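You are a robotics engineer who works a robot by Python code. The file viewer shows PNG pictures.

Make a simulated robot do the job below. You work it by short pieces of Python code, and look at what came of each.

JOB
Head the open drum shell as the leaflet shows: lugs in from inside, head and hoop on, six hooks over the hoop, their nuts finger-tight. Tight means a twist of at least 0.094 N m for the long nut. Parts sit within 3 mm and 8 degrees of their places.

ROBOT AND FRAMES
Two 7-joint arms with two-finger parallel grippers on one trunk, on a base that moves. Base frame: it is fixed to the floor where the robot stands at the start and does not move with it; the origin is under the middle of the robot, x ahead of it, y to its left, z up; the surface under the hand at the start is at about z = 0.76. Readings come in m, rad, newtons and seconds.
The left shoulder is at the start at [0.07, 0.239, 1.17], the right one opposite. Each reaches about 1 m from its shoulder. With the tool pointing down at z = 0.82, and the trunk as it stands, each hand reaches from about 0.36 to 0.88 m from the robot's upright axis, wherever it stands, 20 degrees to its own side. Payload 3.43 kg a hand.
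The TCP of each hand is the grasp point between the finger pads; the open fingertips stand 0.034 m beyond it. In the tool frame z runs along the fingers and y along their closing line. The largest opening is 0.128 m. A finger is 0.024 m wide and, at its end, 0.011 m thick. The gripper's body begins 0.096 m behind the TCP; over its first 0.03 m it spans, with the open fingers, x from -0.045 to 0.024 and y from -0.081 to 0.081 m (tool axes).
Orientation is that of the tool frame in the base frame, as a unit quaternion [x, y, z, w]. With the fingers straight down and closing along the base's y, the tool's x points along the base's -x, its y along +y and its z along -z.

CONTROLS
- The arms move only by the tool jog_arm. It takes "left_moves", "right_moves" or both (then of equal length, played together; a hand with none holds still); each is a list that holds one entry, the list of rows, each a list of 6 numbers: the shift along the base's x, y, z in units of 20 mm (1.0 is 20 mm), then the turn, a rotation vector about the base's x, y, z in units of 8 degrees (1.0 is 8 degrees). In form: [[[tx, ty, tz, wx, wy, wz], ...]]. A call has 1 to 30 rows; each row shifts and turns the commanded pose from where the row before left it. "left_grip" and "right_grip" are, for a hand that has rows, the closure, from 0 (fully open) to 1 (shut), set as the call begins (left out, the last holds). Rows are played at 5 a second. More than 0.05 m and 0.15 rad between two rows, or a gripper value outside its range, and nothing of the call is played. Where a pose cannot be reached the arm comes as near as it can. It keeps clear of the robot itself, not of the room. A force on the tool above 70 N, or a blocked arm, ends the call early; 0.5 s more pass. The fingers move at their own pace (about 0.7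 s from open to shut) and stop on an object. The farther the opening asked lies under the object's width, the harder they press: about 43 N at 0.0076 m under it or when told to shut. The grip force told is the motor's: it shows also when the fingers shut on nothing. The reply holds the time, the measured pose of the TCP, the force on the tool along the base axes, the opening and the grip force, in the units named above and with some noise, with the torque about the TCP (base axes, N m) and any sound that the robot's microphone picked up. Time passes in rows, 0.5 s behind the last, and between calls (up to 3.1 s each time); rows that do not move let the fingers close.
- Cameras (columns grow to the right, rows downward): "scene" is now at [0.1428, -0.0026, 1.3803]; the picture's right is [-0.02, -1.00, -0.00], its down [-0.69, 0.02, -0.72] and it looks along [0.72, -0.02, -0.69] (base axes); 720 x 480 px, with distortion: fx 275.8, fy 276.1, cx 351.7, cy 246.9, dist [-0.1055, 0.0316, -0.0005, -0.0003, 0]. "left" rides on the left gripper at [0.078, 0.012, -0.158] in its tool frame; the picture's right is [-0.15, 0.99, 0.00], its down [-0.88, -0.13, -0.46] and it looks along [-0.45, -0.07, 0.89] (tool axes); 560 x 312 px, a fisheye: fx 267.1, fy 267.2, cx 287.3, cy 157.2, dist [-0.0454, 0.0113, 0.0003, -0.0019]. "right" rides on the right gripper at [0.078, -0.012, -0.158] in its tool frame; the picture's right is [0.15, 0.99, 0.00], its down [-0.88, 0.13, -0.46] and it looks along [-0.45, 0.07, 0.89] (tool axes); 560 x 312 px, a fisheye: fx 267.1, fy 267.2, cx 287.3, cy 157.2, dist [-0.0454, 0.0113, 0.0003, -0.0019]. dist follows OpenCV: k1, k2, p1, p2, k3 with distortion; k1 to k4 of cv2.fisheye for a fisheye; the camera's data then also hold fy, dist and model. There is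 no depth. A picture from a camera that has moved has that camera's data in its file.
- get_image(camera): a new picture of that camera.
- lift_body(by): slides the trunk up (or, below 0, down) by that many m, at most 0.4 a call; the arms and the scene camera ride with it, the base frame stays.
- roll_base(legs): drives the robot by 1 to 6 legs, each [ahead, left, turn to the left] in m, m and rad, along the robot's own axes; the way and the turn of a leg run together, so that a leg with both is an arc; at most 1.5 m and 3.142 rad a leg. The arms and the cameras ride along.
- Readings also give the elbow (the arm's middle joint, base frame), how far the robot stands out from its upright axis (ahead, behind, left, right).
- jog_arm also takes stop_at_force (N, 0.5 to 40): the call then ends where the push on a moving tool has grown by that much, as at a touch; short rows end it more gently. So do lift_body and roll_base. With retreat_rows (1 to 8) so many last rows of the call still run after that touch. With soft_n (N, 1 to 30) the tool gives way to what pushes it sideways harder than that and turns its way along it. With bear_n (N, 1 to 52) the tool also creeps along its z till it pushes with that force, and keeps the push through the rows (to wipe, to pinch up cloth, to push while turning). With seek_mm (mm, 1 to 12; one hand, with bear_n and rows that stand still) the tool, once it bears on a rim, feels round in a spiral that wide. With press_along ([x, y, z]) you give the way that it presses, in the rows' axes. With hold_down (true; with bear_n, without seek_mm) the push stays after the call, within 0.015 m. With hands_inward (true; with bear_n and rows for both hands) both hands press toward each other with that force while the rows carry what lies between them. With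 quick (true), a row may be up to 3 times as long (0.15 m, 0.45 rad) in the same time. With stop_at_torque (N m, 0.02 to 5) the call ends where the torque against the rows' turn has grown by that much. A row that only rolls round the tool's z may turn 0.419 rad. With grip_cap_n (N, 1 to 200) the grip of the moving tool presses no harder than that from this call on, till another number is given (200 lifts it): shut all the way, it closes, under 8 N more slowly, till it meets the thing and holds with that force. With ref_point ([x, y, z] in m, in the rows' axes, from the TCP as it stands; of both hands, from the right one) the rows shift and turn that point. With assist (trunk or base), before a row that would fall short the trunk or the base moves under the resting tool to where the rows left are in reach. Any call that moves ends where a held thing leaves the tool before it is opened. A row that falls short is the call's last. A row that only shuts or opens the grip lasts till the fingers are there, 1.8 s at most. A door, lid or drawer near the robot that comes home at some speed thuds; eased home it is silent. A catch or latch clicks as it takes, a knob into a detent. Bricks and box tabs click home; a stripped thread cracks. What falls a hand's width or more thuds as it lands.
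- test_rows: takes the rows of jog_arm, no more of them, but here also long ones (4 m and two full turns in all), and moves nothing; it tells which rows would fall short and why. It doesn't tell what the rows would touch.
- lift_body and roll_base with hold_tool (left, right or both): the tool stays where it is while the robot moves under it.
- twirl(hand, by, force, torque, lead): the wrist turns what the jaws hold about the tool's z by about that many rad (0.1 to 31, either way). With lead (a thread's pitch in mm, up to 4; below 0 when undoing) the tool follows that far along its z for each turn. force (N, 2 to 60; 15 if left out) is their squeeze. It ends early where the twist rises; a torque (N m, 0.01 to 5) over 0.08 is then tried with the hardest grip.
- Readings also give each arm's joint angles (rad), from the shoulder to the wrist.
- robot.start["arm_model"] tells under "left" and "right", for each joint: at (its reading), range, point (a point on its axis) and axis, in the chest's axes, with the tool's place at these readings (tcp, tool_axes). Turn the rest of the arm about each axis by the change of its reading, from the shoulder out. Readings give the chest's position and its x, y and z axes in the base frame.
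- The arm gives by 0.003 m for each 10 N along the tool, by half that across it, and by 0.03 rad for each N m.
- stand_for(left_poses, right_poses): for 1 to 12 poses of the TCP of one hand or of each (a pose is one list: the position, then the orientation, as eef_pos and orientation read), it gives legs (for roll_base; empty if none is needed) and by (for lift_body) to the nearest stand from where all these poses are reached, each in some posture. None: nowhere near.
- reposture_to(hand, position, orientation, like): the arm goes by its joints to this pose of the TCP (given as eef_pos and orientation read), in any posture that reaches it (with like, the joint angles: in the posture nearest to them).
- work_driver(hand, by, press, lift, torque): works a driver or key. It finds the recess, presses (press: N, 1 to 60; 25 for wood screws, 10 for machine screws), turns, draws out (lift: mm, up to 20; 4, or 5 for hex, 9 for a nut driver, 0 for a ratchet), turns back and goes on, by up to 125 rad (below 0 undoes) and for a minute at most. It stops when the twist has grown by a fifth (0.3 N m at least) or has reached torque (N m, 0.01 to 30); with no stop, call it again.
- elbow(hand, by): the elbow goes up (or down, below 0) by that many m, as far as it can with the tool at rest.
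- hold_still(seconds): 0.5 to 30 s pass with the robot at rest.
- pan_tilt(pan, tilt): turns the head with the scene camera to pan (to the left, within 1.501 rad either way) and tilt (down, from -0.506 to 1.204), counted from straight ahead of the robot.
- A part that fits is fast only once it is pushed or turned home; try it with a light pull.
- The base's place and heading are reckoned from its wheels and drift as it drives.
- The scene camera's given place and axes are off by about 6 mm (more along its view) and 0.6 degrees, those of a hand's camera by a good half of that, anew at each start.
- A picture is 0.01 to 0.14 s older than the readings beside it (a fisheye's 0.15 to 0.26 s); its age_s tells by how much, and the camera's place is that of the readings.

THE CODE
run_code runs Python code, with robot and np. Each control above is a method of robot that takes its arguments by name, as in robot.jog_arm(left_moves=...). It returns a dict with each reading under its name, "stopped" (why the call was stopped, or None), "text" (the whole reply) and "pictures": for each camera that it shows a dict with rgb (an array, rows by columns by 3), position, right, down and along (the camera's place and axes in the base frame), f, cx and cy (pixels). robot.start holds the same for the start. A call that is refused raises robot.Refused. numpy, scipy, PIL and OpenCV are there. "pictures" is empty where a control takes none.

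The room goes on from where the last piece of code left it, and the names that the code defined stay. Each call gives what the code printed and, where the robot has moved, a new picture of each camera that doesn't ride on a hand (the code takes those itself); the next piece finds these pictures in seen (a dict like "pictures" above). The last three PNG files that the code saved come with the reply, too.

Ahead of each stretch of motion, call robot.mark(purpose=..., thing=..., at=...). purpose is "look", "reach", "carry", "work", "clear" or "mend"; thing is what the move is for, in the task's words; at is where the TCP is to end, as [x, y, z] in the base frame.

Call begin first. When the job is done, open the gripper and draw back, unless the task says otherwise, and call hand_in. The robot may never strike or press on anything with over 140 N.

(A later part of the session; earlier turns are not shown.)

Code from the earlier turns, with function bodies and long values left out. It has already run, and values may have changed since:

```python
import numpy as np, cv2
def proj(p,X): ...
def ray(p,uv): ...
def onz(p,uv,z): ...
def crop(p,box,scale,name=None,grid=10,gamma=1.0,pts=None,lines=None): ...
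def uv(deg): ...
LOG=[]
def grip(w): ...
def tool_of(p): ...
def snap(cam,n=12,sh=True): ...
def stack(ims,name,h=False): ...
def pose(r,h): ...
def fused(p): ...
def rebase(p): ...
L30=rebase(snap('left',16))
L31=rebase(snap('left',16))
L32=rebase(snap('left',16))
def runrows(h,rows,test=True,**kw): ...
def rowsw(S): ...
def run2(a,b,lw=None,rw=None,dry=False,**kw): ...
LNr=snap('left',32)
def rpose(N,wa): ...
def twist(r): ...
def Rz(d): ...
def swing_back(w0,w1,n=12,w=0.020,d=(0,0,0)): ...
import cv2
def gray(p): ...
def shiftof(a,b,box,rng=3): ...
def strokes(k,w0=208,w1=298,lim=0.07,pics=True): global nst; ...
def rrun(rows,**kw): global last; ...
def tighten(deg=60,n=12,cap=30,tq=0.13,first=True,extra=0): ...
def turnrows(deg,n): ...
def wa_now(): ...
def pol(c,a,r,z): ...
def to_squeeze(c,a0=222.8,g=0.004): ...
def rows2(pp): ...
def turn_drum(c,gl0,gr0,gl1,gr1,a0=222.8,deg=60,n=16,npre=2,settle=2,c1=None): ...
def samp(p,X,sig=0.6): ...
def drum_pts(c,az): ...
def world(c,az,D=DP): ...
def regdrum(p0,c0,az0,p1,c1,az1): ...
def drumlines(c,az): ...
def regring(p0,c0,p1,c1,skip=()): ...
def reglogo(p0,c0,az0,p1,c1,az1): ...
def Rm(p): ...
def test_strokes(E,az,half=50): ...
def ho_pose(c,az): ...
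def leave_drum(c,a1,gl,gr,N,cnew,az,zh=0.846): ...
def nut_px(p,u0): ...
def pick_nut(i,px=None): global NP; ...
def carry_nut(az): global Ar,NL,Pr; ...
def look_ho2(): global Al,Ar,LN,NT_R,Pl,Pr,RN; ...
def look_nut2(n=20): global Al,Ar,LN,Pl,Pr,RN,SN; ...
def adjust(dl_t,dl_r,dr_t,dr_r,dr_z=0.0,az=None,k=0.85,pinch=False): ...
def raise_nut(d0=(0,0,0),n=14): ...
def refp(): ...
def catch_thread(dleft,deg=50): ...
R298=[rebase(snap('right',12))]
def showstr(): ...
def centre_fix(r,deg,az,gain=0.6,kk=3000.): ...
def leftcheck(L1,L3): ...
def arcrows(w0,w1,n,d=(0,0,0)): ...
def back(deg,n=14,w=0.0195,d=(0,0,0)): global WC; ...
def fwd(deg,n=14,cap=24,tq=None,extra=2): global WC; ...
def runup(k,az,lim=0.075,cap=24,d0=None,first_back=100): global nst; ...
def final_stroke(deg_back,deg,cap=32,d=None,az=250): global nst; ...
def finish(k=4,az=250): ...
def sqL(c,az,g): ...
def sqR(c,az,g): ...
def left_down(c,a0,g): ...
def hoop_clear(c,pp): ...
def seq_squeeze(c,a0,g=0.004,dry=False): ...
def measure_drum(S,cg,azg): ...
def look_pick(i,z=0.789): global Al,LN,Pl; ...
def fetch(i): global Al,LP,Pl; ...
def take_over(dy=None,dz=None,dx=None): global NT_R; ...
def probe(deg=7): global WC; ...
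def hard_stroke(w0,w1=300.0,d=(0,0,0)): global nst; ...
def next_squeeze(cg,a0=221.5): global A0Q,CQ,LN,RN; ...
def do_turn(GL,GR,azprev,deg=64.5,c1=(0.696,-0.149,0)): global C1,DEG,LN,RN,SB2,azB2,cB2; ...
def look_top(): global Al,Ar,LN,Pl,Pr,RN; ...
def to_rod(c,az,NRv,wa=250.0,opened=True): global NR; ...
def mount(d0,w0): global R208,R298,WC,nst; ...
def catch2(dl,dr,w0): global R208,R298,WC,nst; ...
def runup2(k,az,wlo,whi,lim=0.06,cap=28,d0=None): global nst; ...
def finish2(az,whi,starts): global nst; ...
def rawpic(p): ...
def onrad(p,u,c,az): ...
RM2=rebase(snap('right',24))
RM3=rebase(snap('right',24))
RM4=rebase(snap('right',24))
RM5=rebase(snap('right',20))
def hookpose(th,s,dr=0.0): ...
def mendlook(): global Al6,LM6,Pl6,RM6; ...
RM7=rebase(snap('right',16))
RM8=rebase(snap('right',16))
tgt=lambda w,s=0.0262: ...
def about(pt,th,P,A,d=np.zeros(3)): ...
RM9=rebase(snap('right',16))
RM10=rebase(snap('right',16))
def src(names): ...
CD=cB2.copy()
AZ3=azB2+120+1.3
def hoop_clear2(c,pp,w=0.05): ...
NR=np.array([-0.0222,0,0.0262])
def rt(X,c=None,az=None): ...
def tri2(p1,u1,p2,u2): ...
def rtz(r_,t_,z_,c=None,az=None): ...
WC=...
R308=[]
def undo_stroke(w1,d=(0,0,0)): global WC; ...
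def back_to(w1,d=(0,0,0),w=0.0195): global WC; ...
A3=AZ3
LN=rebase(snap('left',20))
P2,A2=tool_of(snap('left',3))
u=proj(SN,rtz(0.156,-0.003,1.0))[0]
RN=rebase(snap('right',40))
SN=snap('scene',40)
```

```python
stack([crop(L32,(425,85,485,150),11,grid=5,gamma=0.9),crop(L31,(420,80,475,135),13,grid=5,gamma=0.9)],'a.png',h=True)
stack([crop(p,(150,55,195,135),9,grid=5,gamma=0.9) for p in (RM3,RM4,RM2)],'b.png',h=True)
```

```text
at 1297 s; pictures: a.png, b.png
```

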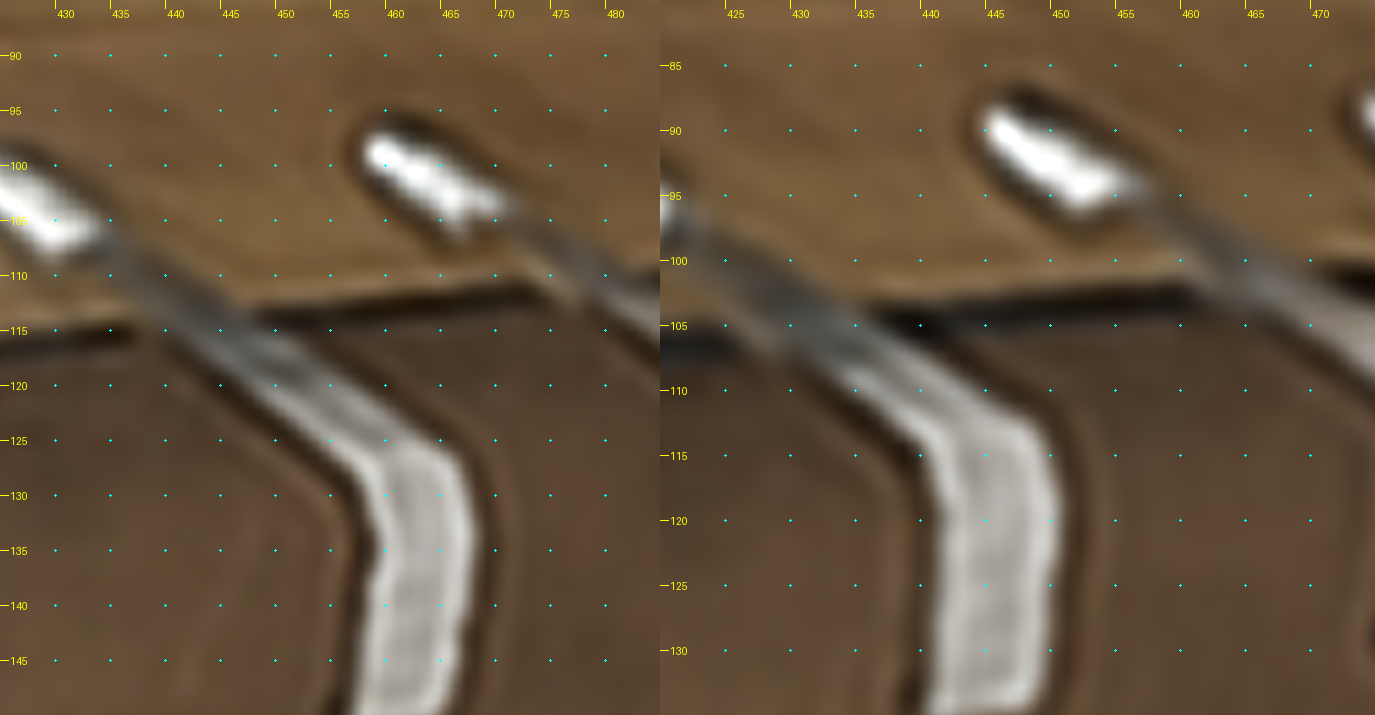

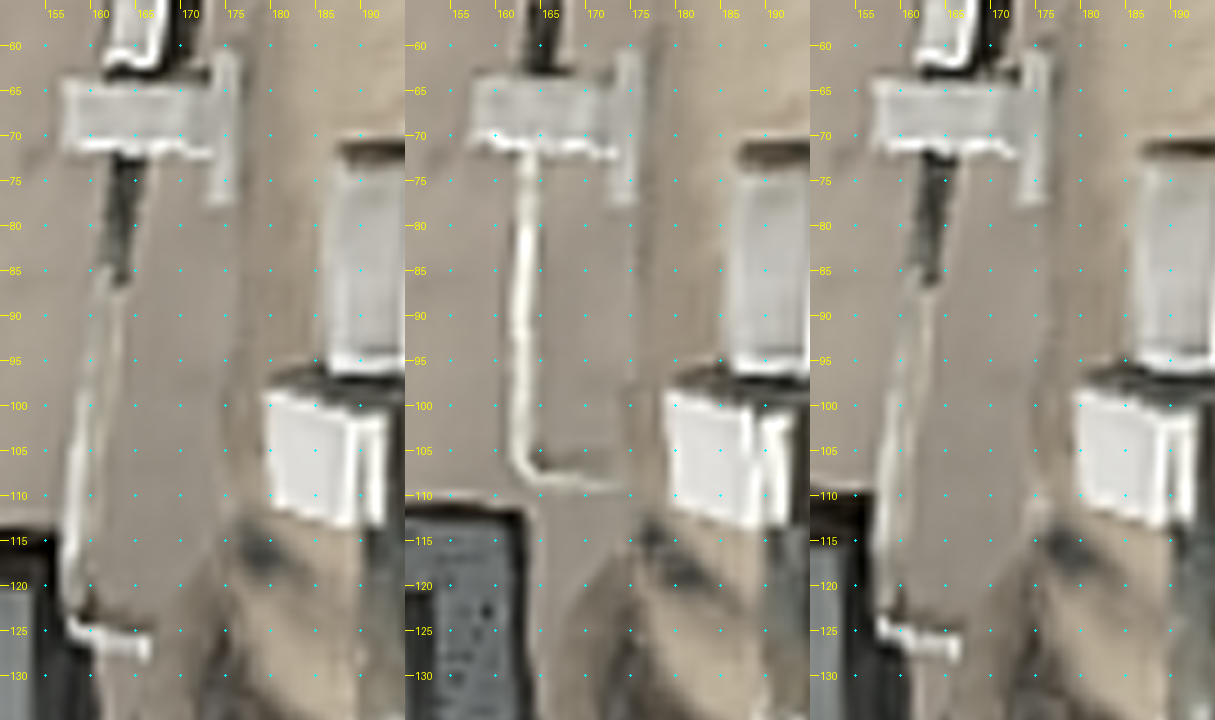

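```python
for nm_,az,U in [('hook2',AZ3+60,{'lug bottom':(160.5,119.8),'lug top':(160.5,127.8),'transition':(160.5,143),'claw underside near':(166,184.5),'bend top':(163.5,186.3),'strap top':(161.7,178),'strap low':(160.5,146),'rod':(160.3,135),'lug outer':(153.3,124)}),
                 ('hook4',AZ3-60,{'lug bottom':(394,150),'lug top':(391.5,157.5),'transition':(388,172),'claw underside near':(371,207),'bend top':(373.5,209.5),'strap top':(377.3,202),'strap low':(386.5,176),'rod':(390,164),'lug outer':(401.5,156)})]:
    print(nm_,{k:onrad(RN,u,CD,az) for k,u in U.items()})
def oncyl(p,u,r_,c=None):
    c=CD if c is None else c
    o=np.array(p['position']); d=np.array(ray(p,np.array(u,float))).ravel()[-3:]
    a_=d[:2]@d[:2]; b_=2*d[:2]@(o-c)[:2]; c_=(o-c)[:2]@(o-c)[:2]-r_*r_; s=(-b_-np.sqrt(b_*b_-4*a_*c_))/(2*a_); return o+s*d
for k,u,r_ in [('lug bottom front',(280,175.3),0.1645),('lug top front',(279,186.3),0.1645),('nut top corner',(282,169),0.1625),('nut bottom corner',(284,149.5),0.161),('strap bottom',(274,204),0.1605)]:
    print(k,rt(oncyl(RN,u,r_)))
crop(RN,(255,135,310,230),10,name='b.png',grid=5,gamma=1.2)
```

```text
hook2 {'lug bottom': (0.1588, 0.9428), 'lug top': (0.1591, 0.9524), 'transition': (0.1599, 0.9714), 'claw underside near': (0.1572, 1.0299), 'bend top': (0.1608, 1.0321), 'strap top': (0.162, 1.0194), 'strap low': (0.1602, 0.9753), 'rod': (0.1597, 0.9613), 'lug outer': (0.1675, 0.947)}
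hook4 {'lug bottom': (0.1508, 0.9401), 'lug top': (0.1509, 0.9499), 'transition': (0.1528, 0.969), 'claw underside near': (0.1486, 1.024), 'bend top': (0.153, 1.0261), 'strap top': (0.1539, 1.0134), 'strap low': (0.1528, 0.9746), 'rod': (0.1518, 0.9583), 'lug outer': (0.1617, 0.9436)}
lug bottom front r 0.1645 t -0.0002 z 0.9397
lug top front r 0.1645 t -0.0008 z 0.9498
nut top corner r 0.1625 t -0.0010 z 0.9352
nut bottom corner r 0.1610 t -0.0002 z 0.9195
strap bottom r 0.1605 t 0.0006 z 0.9707
at 1297 s; pictures: b.png
```

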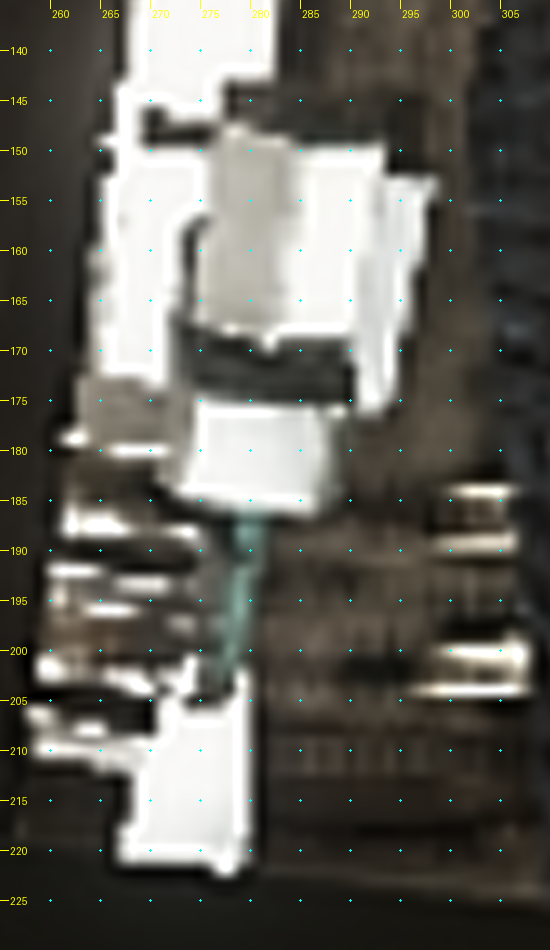

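```python
Rp=R308[-1]
def shiftof2(a,b,box,rng=4):
    x0,y0,x1,y1=box; ga=gray(a).astype(np.float32); gb=gray(b).astype(np.float32); best=None
    T=ga[y0:y1,x0:x1]; T=(T-T.mean())/T.std()
    for dy in np.arange(-rng,rng+.01,0.2):
        for dx in np.arange(-rng,rng+.01,0.2):
            W=cv2.warpAffine(gb,np.float32([[1,0,-x0-dx],[0,1,-y0-dy]]),(x1-x0,y1-y0),flags=cv2.INTER_CUBIC)
            c=((W-W.mean())/W.std()*T).mean()
            if best is None or c>best[0]: best=(round(float(c),3),round(dx,2),round(dy,2))
    return best
for nm_,bx in [('lug2',(148,98,185,135)),('lug4',(372,130,410,165)),('low lug L',(187,62,222,92)),('low lug R',(362,88,395,115)),('door',(500,170,550,230)),('table edge',(420,15,480,45)),('hook2 top',(155,170,178,190)),('hook4 top',(362,195,382,214))]:
    print(nm_,shiftof2(Rp,RN,bx))
stack([crop(Rp,(262,110,305,200),10,grid=5,gamma=1.2),crop(RN,(262,110,305,200),10,grid=5,gamma=1.2)],'b.png',h=True)
for i,r_ in enumerate(LOG):
    if 1195<r_['clock']<1230: print(r_['clock'],r_.get('left_mean force'),r_['left_ft_torque'],r_['stopped'])
```

```text
lug2 (0.983, np.float64(1.2), np.float64(0.0))
lug4 (0.959, np.float64(0.6), np.float64(-0.2))
low lug L (0.975, np.float64(1.2), np.float64(0.2))
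low lug R (0.973, np.float64(0.8), np.float64(0.0))
door (0.981, np.float64(-0.8), np.float64(1.8))
table edge (0.997, np.float64(0.2), np.float64(0.0))
hook2 top (0.988, np.float64(1.2), np.float64(-0.2))
hook4 top (0.975, np.float64(0.6), np.float64(-0.4))
1199.3 [0.28, -0.04, -0.1] [0.0, 0.0, 0.04] None
1201.3 None [0.01, -0.02, 0.0] stopped in row 8 (left hand): the force on the tool changed by as much as was asked; the commanded pose now lies on the row's line, as far along as the tool got
1202.7 [1.64, -2.17, -1.07] [-0.07, -0.07, -0.01] None
1203.9 [-0.43, 0.15, 0.14] [0.01, 0.0, 0.02] None
1206.0 [0.34, 0.06, 0.22] [0.0, -0.01, -0.01] None
1207.2 [-0.81, 0.13, 0.29] [0.0, 0.01, -0.02] None
1210.2 [-0.47, 0.33, -2.9] [-0.03, -0.05, 0.0] None
1212.1 [-1.59, 1.73, -4.62] [-0.04, 0.14, 0.03] None
1213.7 [3.75, -2.79, -5.45] [-0.07, -0.06, -0.04] None
1217.6 None [-0.1, -0.01, -0.01] None
1219.2 [4.26, -4.1, -6.21] [-0.15, 0.01, -0.04] None
1220.9 [0.23, 0.28, -17.39] [-0.17, -0.07, -0.05] None
1222.4 [5.25, -6.44, -20.23] [-0.21, -0.1, -0.02] None
1224.3 [0.72, 0.12, -5.71] [-0.15, -0.2, -0.03] None
1226.4 [7.31, -5.51, -14.21] [-0.25, -0.26, -0.09] None
1229.1 [-1.62, -0.13, 0.61] [-0.02, 0.06, 0.0] None
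at 1297 s; pictures: b.png
```

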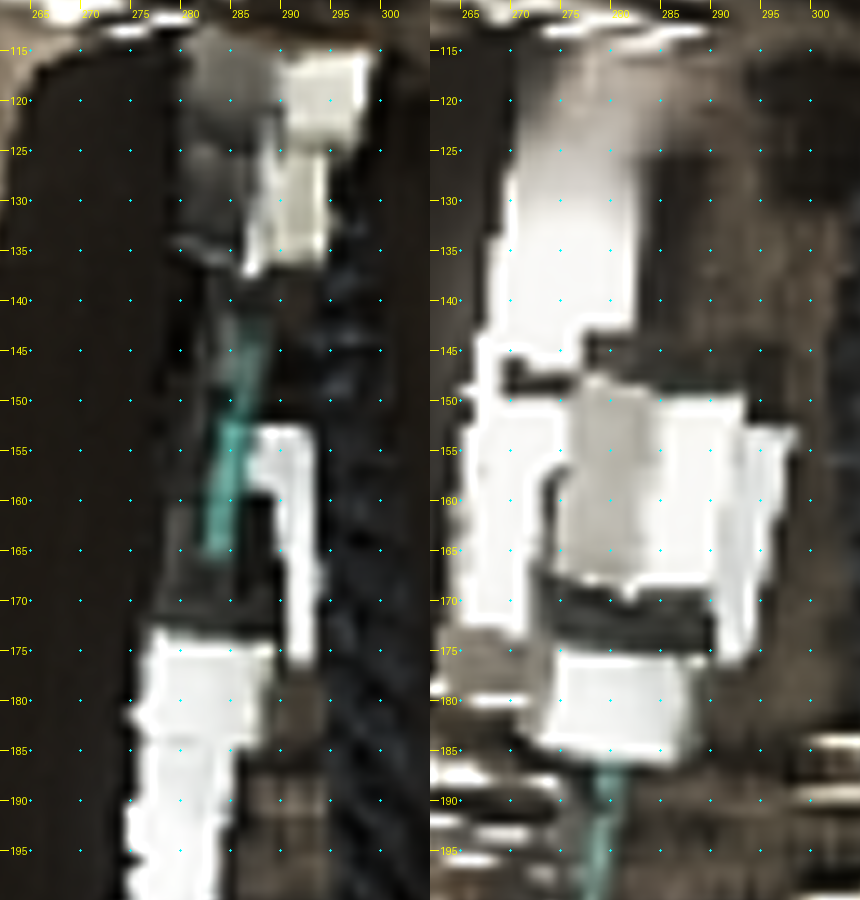

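```python
eo=uv(A3)
r=runrows('left',rowsw([[0,0,0.0015],-0.0013*eo+[0,0,0.0003],-0.0014*eo,-0.0013*eo])+[[0.]*6]*4); F=np.array(r['left_mean force']); print('radial %.1f tang %.1f z %.1f'%(F@eo,F@uv(A3+90),F[2]))
LN=rebase(snap('left',20)); RN=rebase(snap('right',20)); Pl,Al=fused(LN); print(rt(Pl))
stack([crop(LN,(245,90,325,200),7,grid=10,gamma=0.8),crop(RN,(250,130,330,240),7,grid=5,gamma=1.0)],'b.png',h=True)
```

```text
t=1299.0 stop=None
 left P=[ 0.6466 -0.3046  1.0471] z=[ 0.011  0.044 -0.999] x=[-0.233 -0.971 -0.046] F=[-1.7, -7.5, -5.1] T=[-0.26, 0.03, -0.02] w=0.0093 gf=28.1 q=[1.384, 0.206, -1.492, 1.831, 1.388, -1.7, 2.843] elb=[0.5873, 0.02, 1.2594]
radial 6.6 tang 0.2 z -5.1
r 0.1723 t -0.0035 z 1.0471
at 1299 s; pictures: scene, b.png
```

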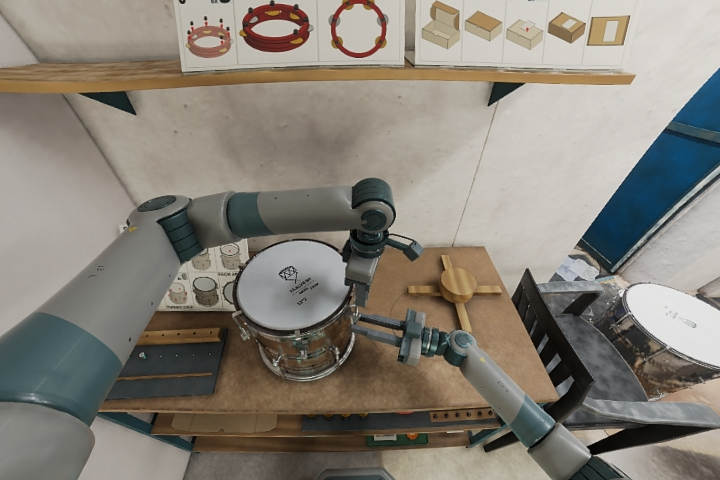

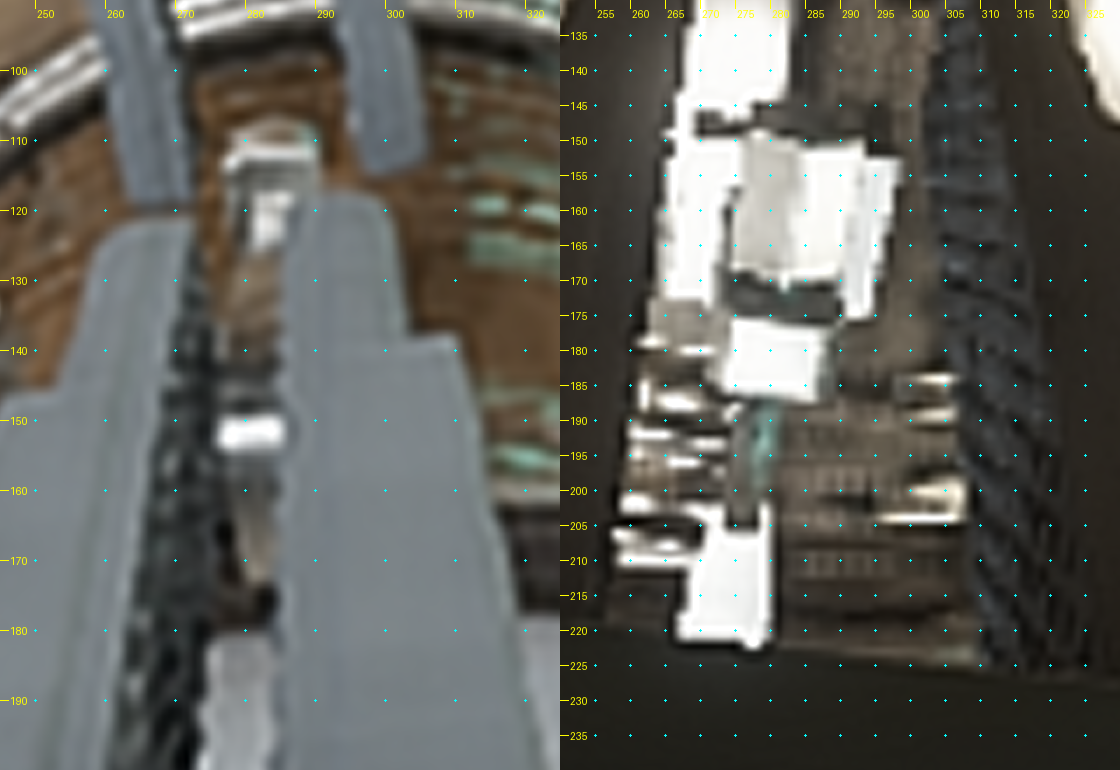

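```python
Pr,Ar=fused(RN); print(rt(Pr+Ar@[0,0,NR[2]]),WC)
print(len(R298),[np.round(tool_of(p)[0],4) for p in R298[-3:]])
stack([crop(p,(262,125,307,195),8,grid=5,gamma=0.8) for p in (R298[1],R298[8],R298[-1],RN)],'b.png',h=True)
for k,u in [('lug bottom front',(280,175.8)),('nut top corner',(281.7,170.5)),('nut bottom corner',(284,151))]:
    print(k,[rt(oncyl(RN,u,r_)) for r_ in (0.160,0.163,0.166)])
print('lug edge L',rt(onz(LN,np.array([283.5,110.7]),0.946)),'bend',rt(onz(LN,np.array([280.5,151.8]),1.028)))
```

```text
r 0.1579 t -0.0006 z 0.9101 257.0
21 [array([ 0.6503, -0.3167,  0.9156]), array([ 0.6549, -0.3148,  0.9149]), array([ 0.6468, -0.3176,  0.9148])]
lug bottom front ['r 0.1600 t -0.0005 z 0.9428', 'r 0.1630 t -0.0003 z 0.9410', 'r 0.1660 t -0.0002 z 0.9392']
nut top corner ['r 0.1600 t -0.0011 z 0.9378', 'r 0.1630 t -0.0009 z 0.9361', 'r 0.1660 t -0.0008 z 0.9344']
nut bottom corner ['r 0.1600 t -0.0004 z 0.9211', 'r 0.1630 t -0.0002 z 0.9196', 'r 0.1660 t -0.0000 z 0.9182']
lug edge L r 0.1658 t -0.0032 z 0.9460 bend r 0.1627 t -0.0009 z 1.0280
at 1299 s; pictures: b.png
```

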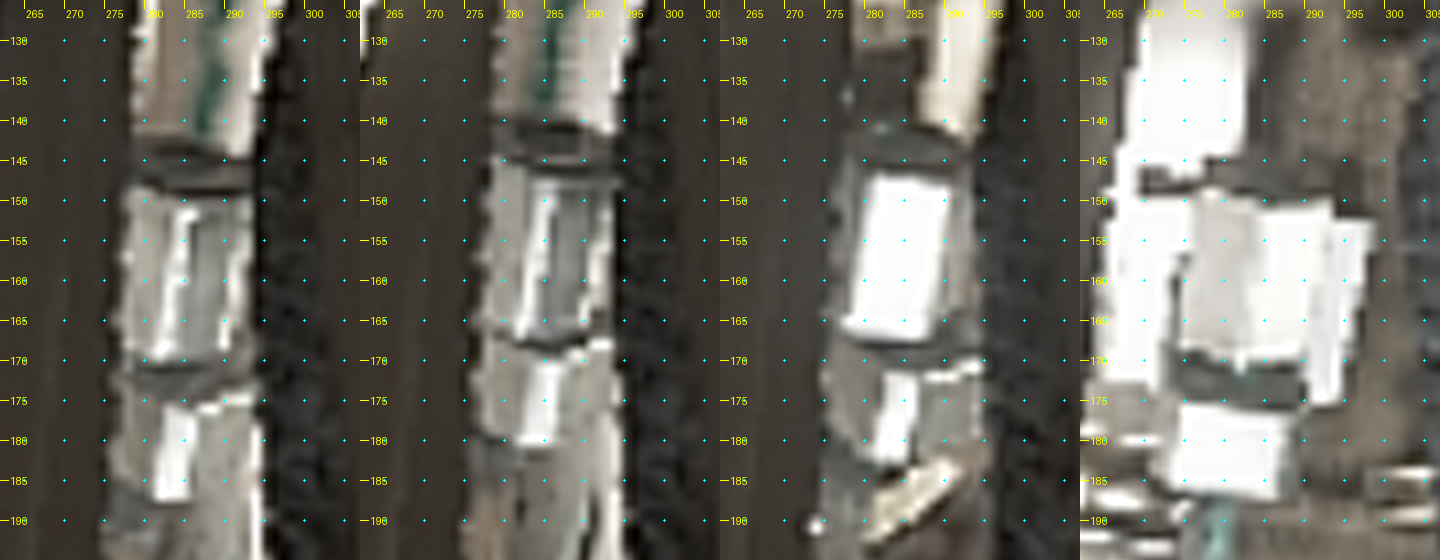

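```python
def lf(r):
    F=np.array(r.get('left_mean force',r['left_ft_force'])); G=np.array(r.get('right_mean force',r['right_ft_force'])); e=uv(A3); t=uv(A3+90)
    print('      left r/t/z %.1f %.1f %.1f | right %.1f %.1f %.1f | left at'%(F@e,F@t,F[2],G@e,G@t,G[2]),rt(pose(r,'left')[0]))
robot.mark(purpose='mend',thing='long nut',at=[float(v) for v in rpose(rtz(0.1552,-0.001,0.936),257)[0]])
d=-0.0014*eo+0.0009*uv(A3+90)+[0,0,0.0038]
r=rrun(rowsw([d*0.5,d*0.5]),right_grip=grip(0.02)); lf(r)
r=undo_stroke(205.); lf(r)
if not(r['stopped'] or abs(twist(r))>0.12 or r['right_gripper_width']>0.0133):
    r=back_to(308.); lf(r)
    if not r['stopped'] and np.linalg.norm(r['right_ft_force'])<4:
        r=undo_stroke(205.); lf(r)
stack([crop(p,(262,125,307,195),8,grid=5,gamma=0.7) for p in R308[-2:]],'a.png',h=True)
LN=rebase(snap('left',16)); crop(LN,(245,90,325,200),7,name='b.png',grid=10,gamma=0.8)
```

```text
t=1300.0 wa 257.1 nut [ 0.6526 -0.2887  0.9365] w 0.0203 gf 0 twist -0.007 F [0.3, 0.8, -0.1] leftF [-0.9, -6.4, -4.9] leftTz -0.03 q6 0.73  
      left r/t/z 6.4 0.5 -4.9 | right -0.8 0.1 -0.1 | left at r 0.1722 t -0.0039 z 1.0471
t=1302.8 wa 205.2 nut [ 0.6527 -0.2886  0.9345] w 0.0122 gf 23 twist 0.048 F [-3.02, 1.18, 0.42] leftF [1.61, -6.6, -3.9] leftTz -0.10 q6 -0.55  
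      left r/t/z 6.1 3.0 -3.9 | right -0.5 -3.2 0.4 | left at r 0.1709 t -0.0026 z 1.0471
t=1307.7 wa 308.4 nut [ 0.6541 -0.2911  0.9352] w 0.0193 gf 0 twist 0.032 F [0.2, 0.5, 0.5] leftF [0.4, -4.3, -2.4] leftTz -0.05 q6 1.75  
      left r/t/z 4.1 1.3 -2.4 | right -0.5 0.1 0.5 | left at r 0.1706 t -0.0027 z 1.0471
t=1311.6 wa 205.6 nut [ 0.6516 -0.2892  0.9362] w 0.0122 gf 23 twist 0.072 F [-2.38, -0.37, 0.26] leftF [1.37, -4.05, -1.82] leftTz -0.02 q6 -0.52  
      left r/t/z 3.7 2.2 -1.8 | right 0.9 -2.2 0.3 | left at r 0.1705 t -0.0014 z 1.0478
at 1312 s; pictures: scene, a.png, b.png
```

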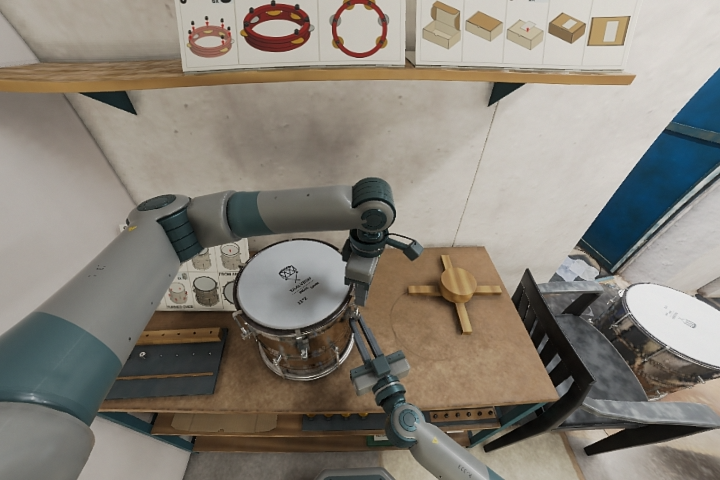

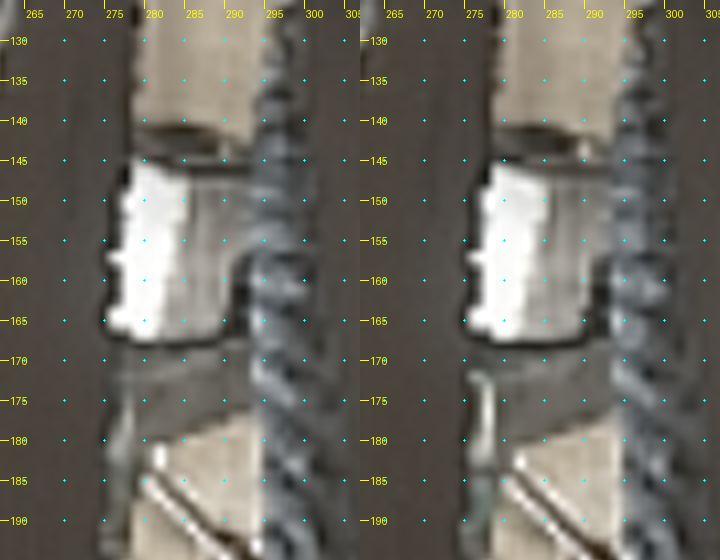

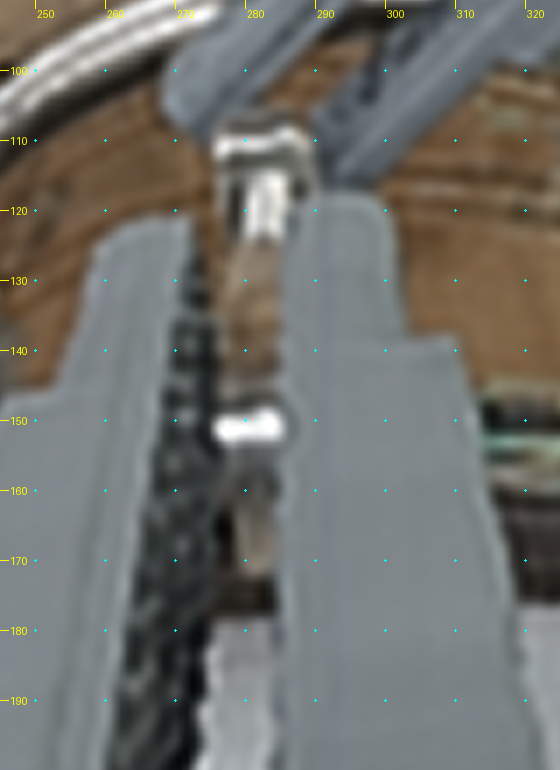

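```python
Pl,Al=fused(LN); print('TCP',rt(Pl),'lean %.1f'%np.degrees(np.arcsin(-Al[:,2]@uv(A3))))
for z in (1.026,1.028): print('lug edge',rt(onz(LN,np.array([282.5,108.3]),0.946)),'bend',rt(onz(LN,np.array([280.3,151.]),z)),'tip',rt(onz(LN,np.array([281.,172.5]),z)),'head edge',rt(onz(LN,np.array([280.,178.]),1.024)))
hl_=[[pol(CD,a,r_,z) for a in np.arange(AZ3-40,AZ3+40,2)] for r_,z in((0.1495,1.021),(0.1425,1.024))]
stack([crop(LN,(200,100,380,220),6,grid=10,gamma=0.7,lines=hl_)],'b.png')
stack([crop(p,(200,90,380,210),6,grid=10,gamma=0.7) for p in (LNr,)],'a.png'); print(tool_of(LNr)[0])
```

```text
TCP r 0.1703 t -0.0016 z 1.0476 lean 3.0
lug edge r 0.1655 t -0.0010 z 0.9460 bend r 0.1599 t 0.0007 z 1.0260 tip r 0.1406 t 0.0036 z 1.0260 head edge r 0.1341 t 0.0056 z 1.0240
lug edge r 0.1655 t -0.0010 z 0.9460 bend r 0.1609 t 0.0004 z 1.0280 tip r 0.1419 t 0.0033 z 1.0280 head edge r 0.1341 t 0.0056 z 1.0240
[0.6052 0.1128 1.0349]
at 1312 s; pictures: b.png, a.png
```

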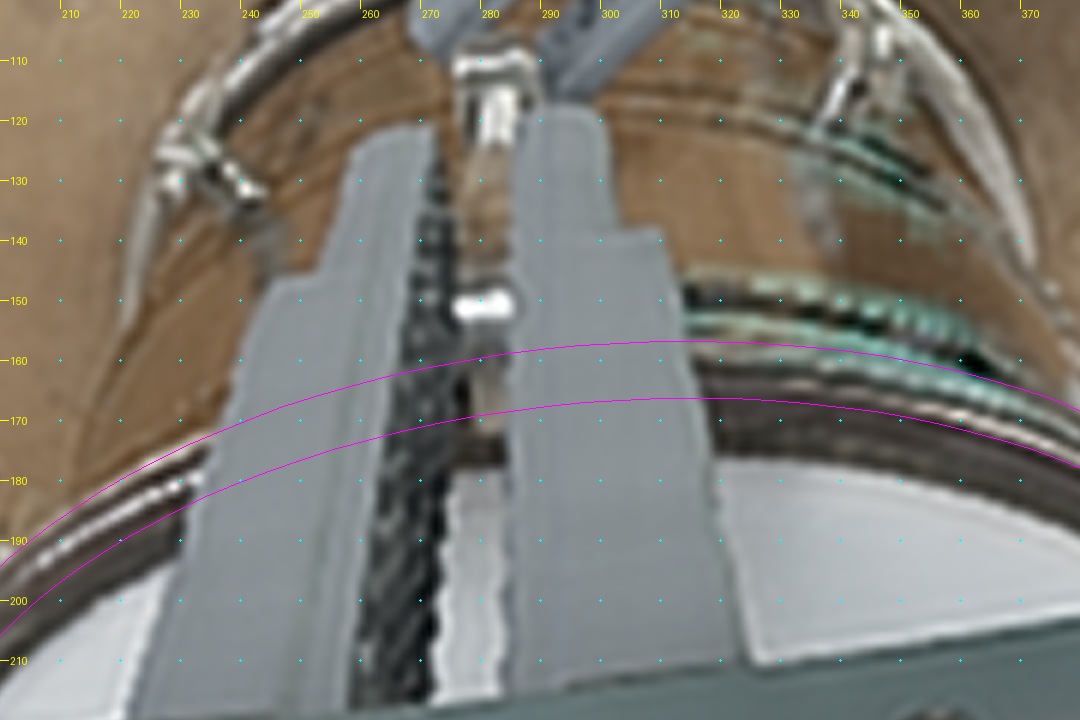

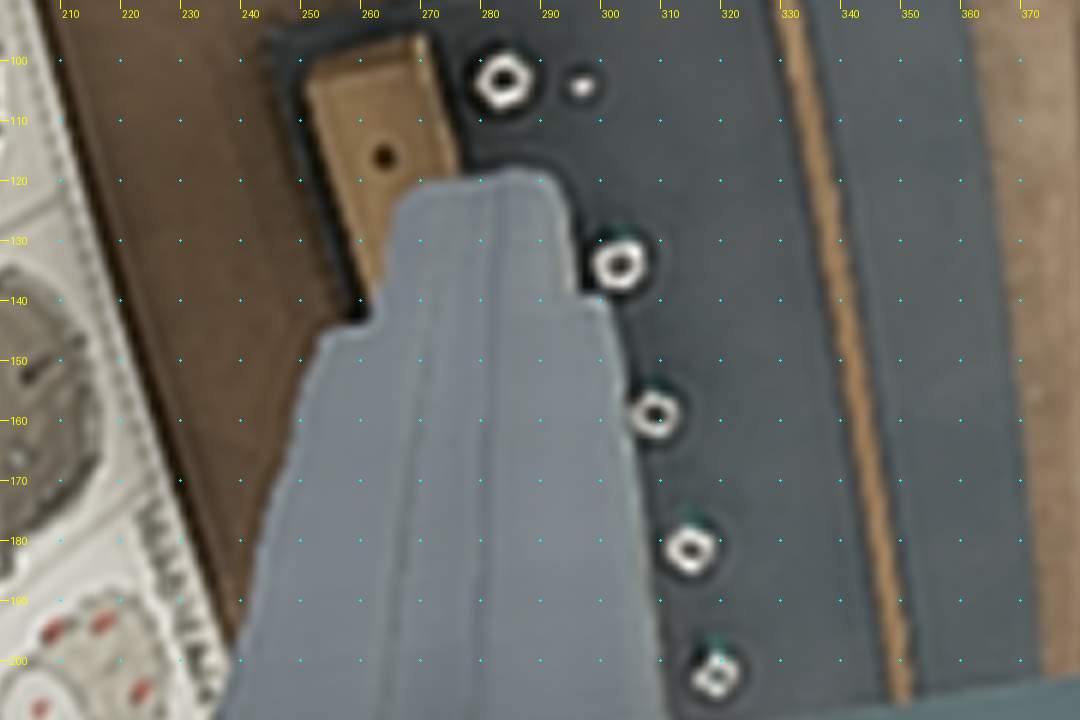

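```python
P,A=Pl,Al; EY=rtz(0.1565,-0.001,0.944)
pp=[about(EY,th,P,A,np.array([0,0,dz])) for th,dz in [(0,0),(-0.7,0),(-1.5,-0.0002),(-2.3,-0.0005)]]
robot.mark(purpose='mend',thing='hook',at=[float(v) for v in pp[-1][0]])
r=run2(rows2(pp)+[[0.]*6]*4,rowsw([-0.0003*uv(A3+90)]*2)); lf(r)
LN=rebase(snap('left',20)); Pl,Al=fused(LN); print('TCP',rt(Pl),'lean %.1f'%np.degrees(np.arcsin(-Al[:,2]@uv(A3))))
crop(LN,(230,90,350,200),8,name='b.png',grid=10,gamma=0.7,lines=hl_)
```

```text
t=1313.7 stop=None
 left P=[ 0.6496 -0.2968  1.0486] z=[ 0.01   0.016 -1.   ] x=[-0.234 -0.972 -0.018] F=[2.7, -1.4, 0.6] T=[-0.12, -0.19, -0.04] w=0.0093 gf=28.7 q=[1.377, 0.234, -1.477, 1.845, 1.386, -1.681, 2.824] elb=[0.587, 0.0284, 1.2588]
 right P=[ 0.6286 -0.2992  0.9132] z=[ 0.906  0.424 -0.003] x=[-0.002 -0.002 -1.   ] F=[-2.4, 1.3, 0.5] T=[-0.06, 0.05, 0.01] w=0.0122 gf=22.7 q=[-0.105, 0.332, -0.81, 1.957, -1.3, -0.527, 1.428] elb=[0.2176, -0.6718, 0.9252]
      left r/t/z 0.6 1.5 0.2 | right -0.6 -1.6 0.0 | left at r 0.1641 t -0.0027 z 1.0486
TCP r 0.1640 t -0.0026 z 1.0484 lean 1.0
at 1314 s; pictures: scene, b.png
```

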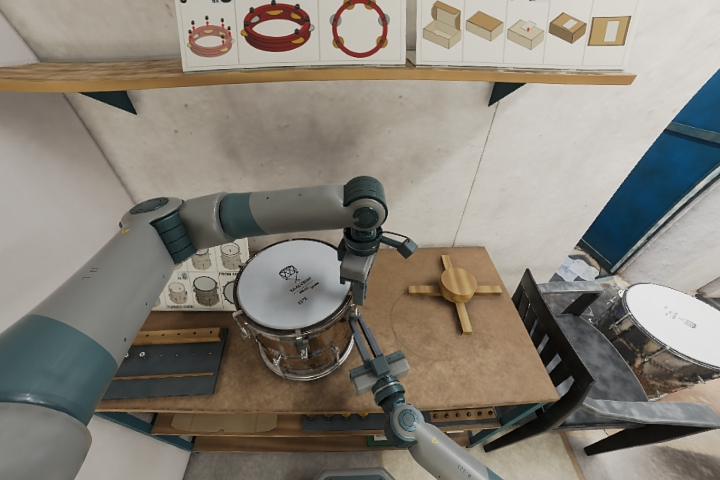

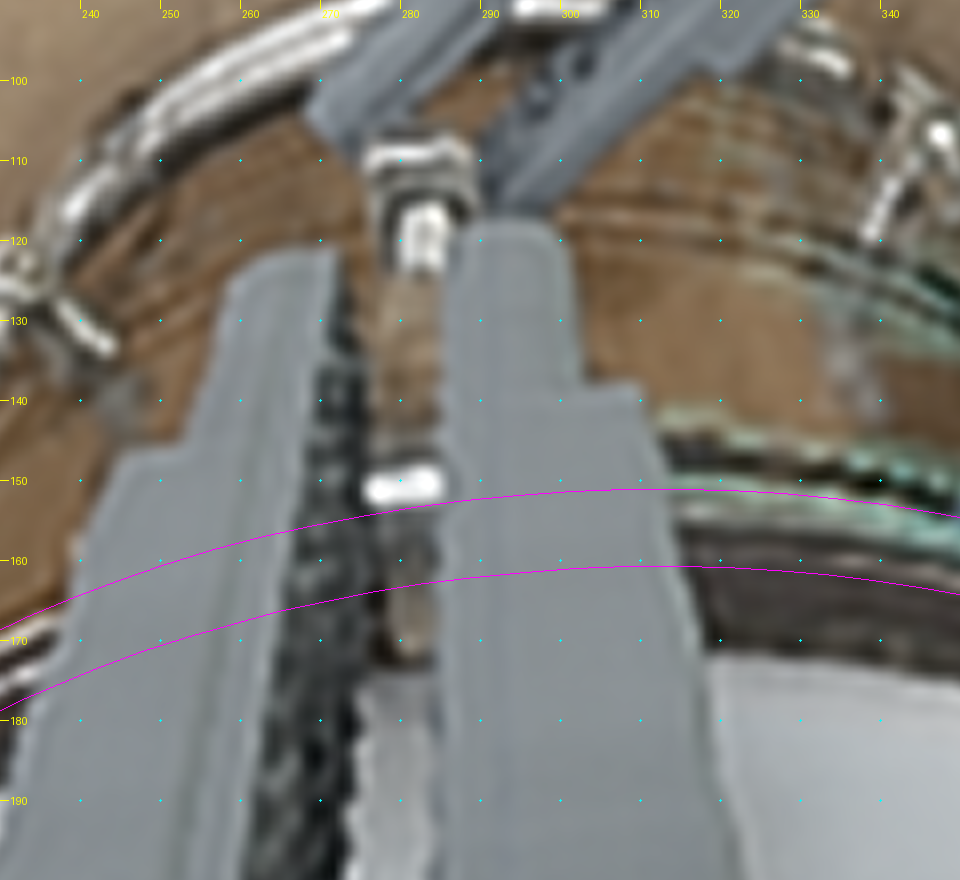

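```python
for z in (1.027,1.029): print('lug edge',rt(onz(LN,np.array([282.3,107.4]),0.946)),'bend',rt(onz(LN,np.array([280.3,150.9]),z)),'tip',rt(onz(LN,np.array([281.,172.5]),z)),'head edge',rt(onz(LN,np.array([280.,173.7]),1.024)))
for k in ('LH2','La','Lb','L35','b_','LN2'):
    p=globals()[k]; print(k,np.round(tool_of(p)[0],4),np.round(tool_of(p)[1][:,0],3))
stack([crop(globals()[k],(245,90,325,200),4.5,grid=10,gamma=0.7) for k in ('LH2','La','Lb','LN2')],'a.png',h=True)
```

```text
lug edge r 0.1637 t -0.0015 z 0.9460 bend r 0.1548 t -0.0001 z 1.0270 tip r 0.1359 t 0.0028 z 1.0270 head edge r 0.1331 t 0.0042 z 1.0240
lug edge r 0.1637 t -0.0015 z 0.9460 bend r 0.1558 t -0.0003 z 1.0290 tip r 0.1371 t 0.0025 z 1.0290 head edge r 0.1331 t 0.0042 z 1.0240
LH2 [ 0.8121 -0.2706  1.0386] [ 0.68  -0.731 -0.054]
La [ 0.821  -0.0457  0.984 ] [-0.7   -0.572  0.428]
Lb [ 0.8212 -0.0456  0.9841] [-0.7   -0.572  0.426]
L35 [ 0.567  -0.0054  1.0484] [-0.68   0.734 -0.003]
b_ [0.6431 0.149  0.8849] [-0.988 -0.154 -0.   ]
LN2 [0.6135 0.1364 0.8441] [-0.959 -0.283 -0.004]
at 1314 s; pictures: a.png
```

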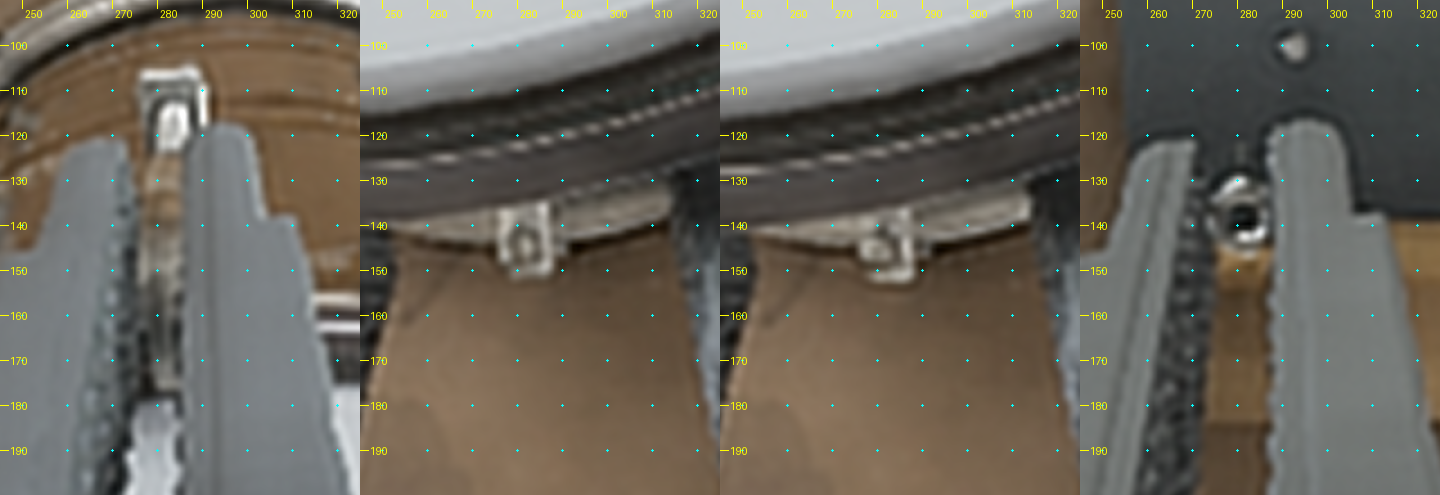

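```python
BIAS=1.5
def centre_fix(r,deg,az,gain=0.6,kk=3000.):
    F=np.array(r.get('right_mean force',r['right_ft_force']))[:2]-BIAS*uv(az)[:2]
    if np.linalg.norm(F)<1.5: return np.zeros(3)
    w1=wa_now(); z1=-uv(w1)[:2]; z0=-uv(w1-deg)[:2]
    e=np.linalg.solve(np.eye(2)-np.outer(z1,z0),F/kk)*gain
    n=np.linalg.norm(e); e=e*min(1,0.0012/n)
    return np.r_[e,0]
robot.mark(purpose='work',thing='long nut',at=[float(v) for v in rpose(rtz(0.155,-0.001,0.936),308)[0]])
r=rrun(arcrows(WC,308,15,-0.0005*eo)+[[0.]*6]*2,stop_at_torque=0.25); lf(r); WC=wa_now() if r['stopped'] else 308.
R298=[rebase(snap('right',8))]; R208=[]; nst=1
if not r['stopped']:
    r=runup2(2,AZ3,205,308,lim=0.08); lf(r)
showstr()
LN=rebase(snap('left',12)); crop(LN,(230,90,350,200),6,name='c.png',grid=10,gamma=0.7,lines=hl_)
```

```text
t=1317.4 wa 308.4 nut [ 0.6539 -0.2904  0.9359] w 0.0122 gf 23 twist -0.003 F [-0.17, -1.19, 0.02] leftF [0.52, 0.57, 0.69] leftTz 0.00 q6 1.76  
      left r/t/z -0.7 0.4 0.7 | right 1.2 0.1 0.0 | left at r 0.1638 t -0.0028 z 1.0485
t=1321.9 wa 205.2 nut [ 0.653  -0.2889  0.9355] w 0.0193 gf 0 twist 0.004 F [0.4, 0.0, -0.7] leftF [0.8, 0.9, -0.7] leftTz 0.00 q6 -0.58  
t=1325.8 wa 308.2 nut [ 0.6532 -0.29    0.9362] w 0.0124 gf 25 twist -0.066 F [-1.77, 0.63, 2.61] leftF [1.8, -1.1, -0.49] leftTz -0.01 q6 1.76  
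t=1330.0 wa 205.4 nut [ 0.6518 -0.2879  0.9355] w 0.0191 gf 0 twist -0.003 F [-0.1, 0.1, 1.1] leftF [-1.0, 1.8, 0.1] leftTz 0.00 q6 -0.54  
t=1334.2 wa 308.5 nut [ 0.6528 -0.2897  0.9369] w 0.0124 gf 24 twist -0.044 F [-1.19, -0.6, 2.09] leftF [1.43, -0.01, -0.8] leftTz -0.02 q6 1.76  
      left r/t/z -0.3 1.4 -0.8 | right 0.8 -1.0 2.1 | left at r 0.1637 t -0.0009 z 1.0478
strokes 3
at 1334 s; pictures: scene, b.png, a.png, c.png
```

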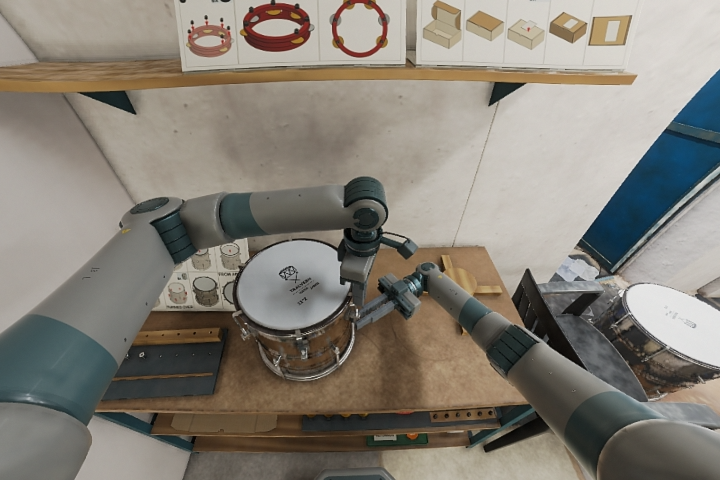

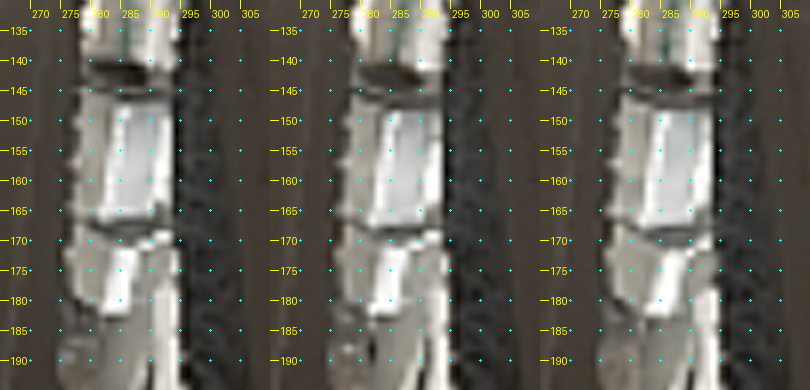

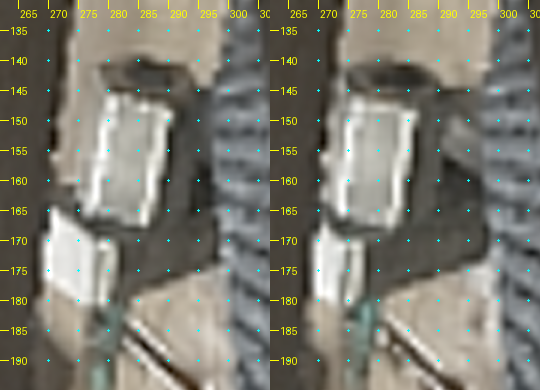

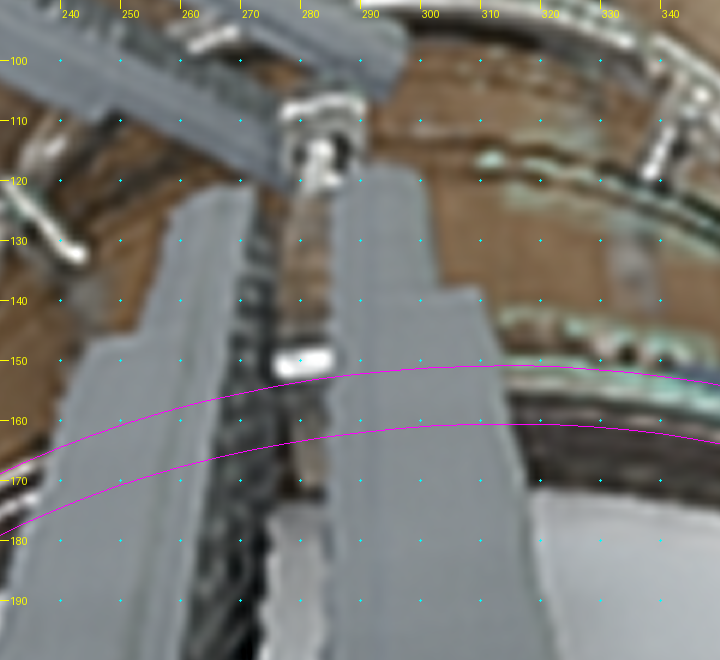

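```python
BIAS=1.0
r=runup2(2,AZ3,205,308,lim=0.11,cap=34,d0=0.0008*uv(290)); lf(r)
showstr()
LN=rebase(snap('left',12)); crop(LN,(230,90,350,200),6,name='c.png',grid=10,gamma=0.7,lines=hl_)
```

```text
t=1338.3 wa 205.2 nut [ 0.6534 -0.2885  0.9362] w 0.0192 gf 0 twist -0.020 F [0.2, 0.1, 0.9] leftF [-1.1, 0.7, -1.0] leftTz 0.00 q6 -0.56  
t=1342.4 wa 308.2 nut [ 0.6529 -0.2889  0.936 ] w 0.0124 gf 27 twist -0.058 F [-2.21, 0.46, 0.21] leftF [0.92, -0.8, -0.47] leftTz 0.00 q6 1.76  
t=1346.3 wa 205.2 nut [ 0.654  -0.2879  0.9359] w 0.0191 gf 0 twist 0.038 F [0.8, -0.8, 0.2] leftF [0.8, -0.3, -0.2] leftTz -0.01 q6 -0.54  
t=1350.5 wa 308.2 nut [ 0.6532 -0.2886  0.9371] w 0.0123 gf 28 twist -0.020 F [-2.39, 0.55, 0.66] leftF [0.91, -1.26, -0.87] leftTz 0.04 q6 1.77  
      left r/t/z 1.0 1.2 -0.9 | right -0.0 -2.5 0.7 | left at r 0.1638 t -0.0011 z 1.0478
strokes 5
at 1351 s; pictures: scene, b.png, a.png, c.png
```

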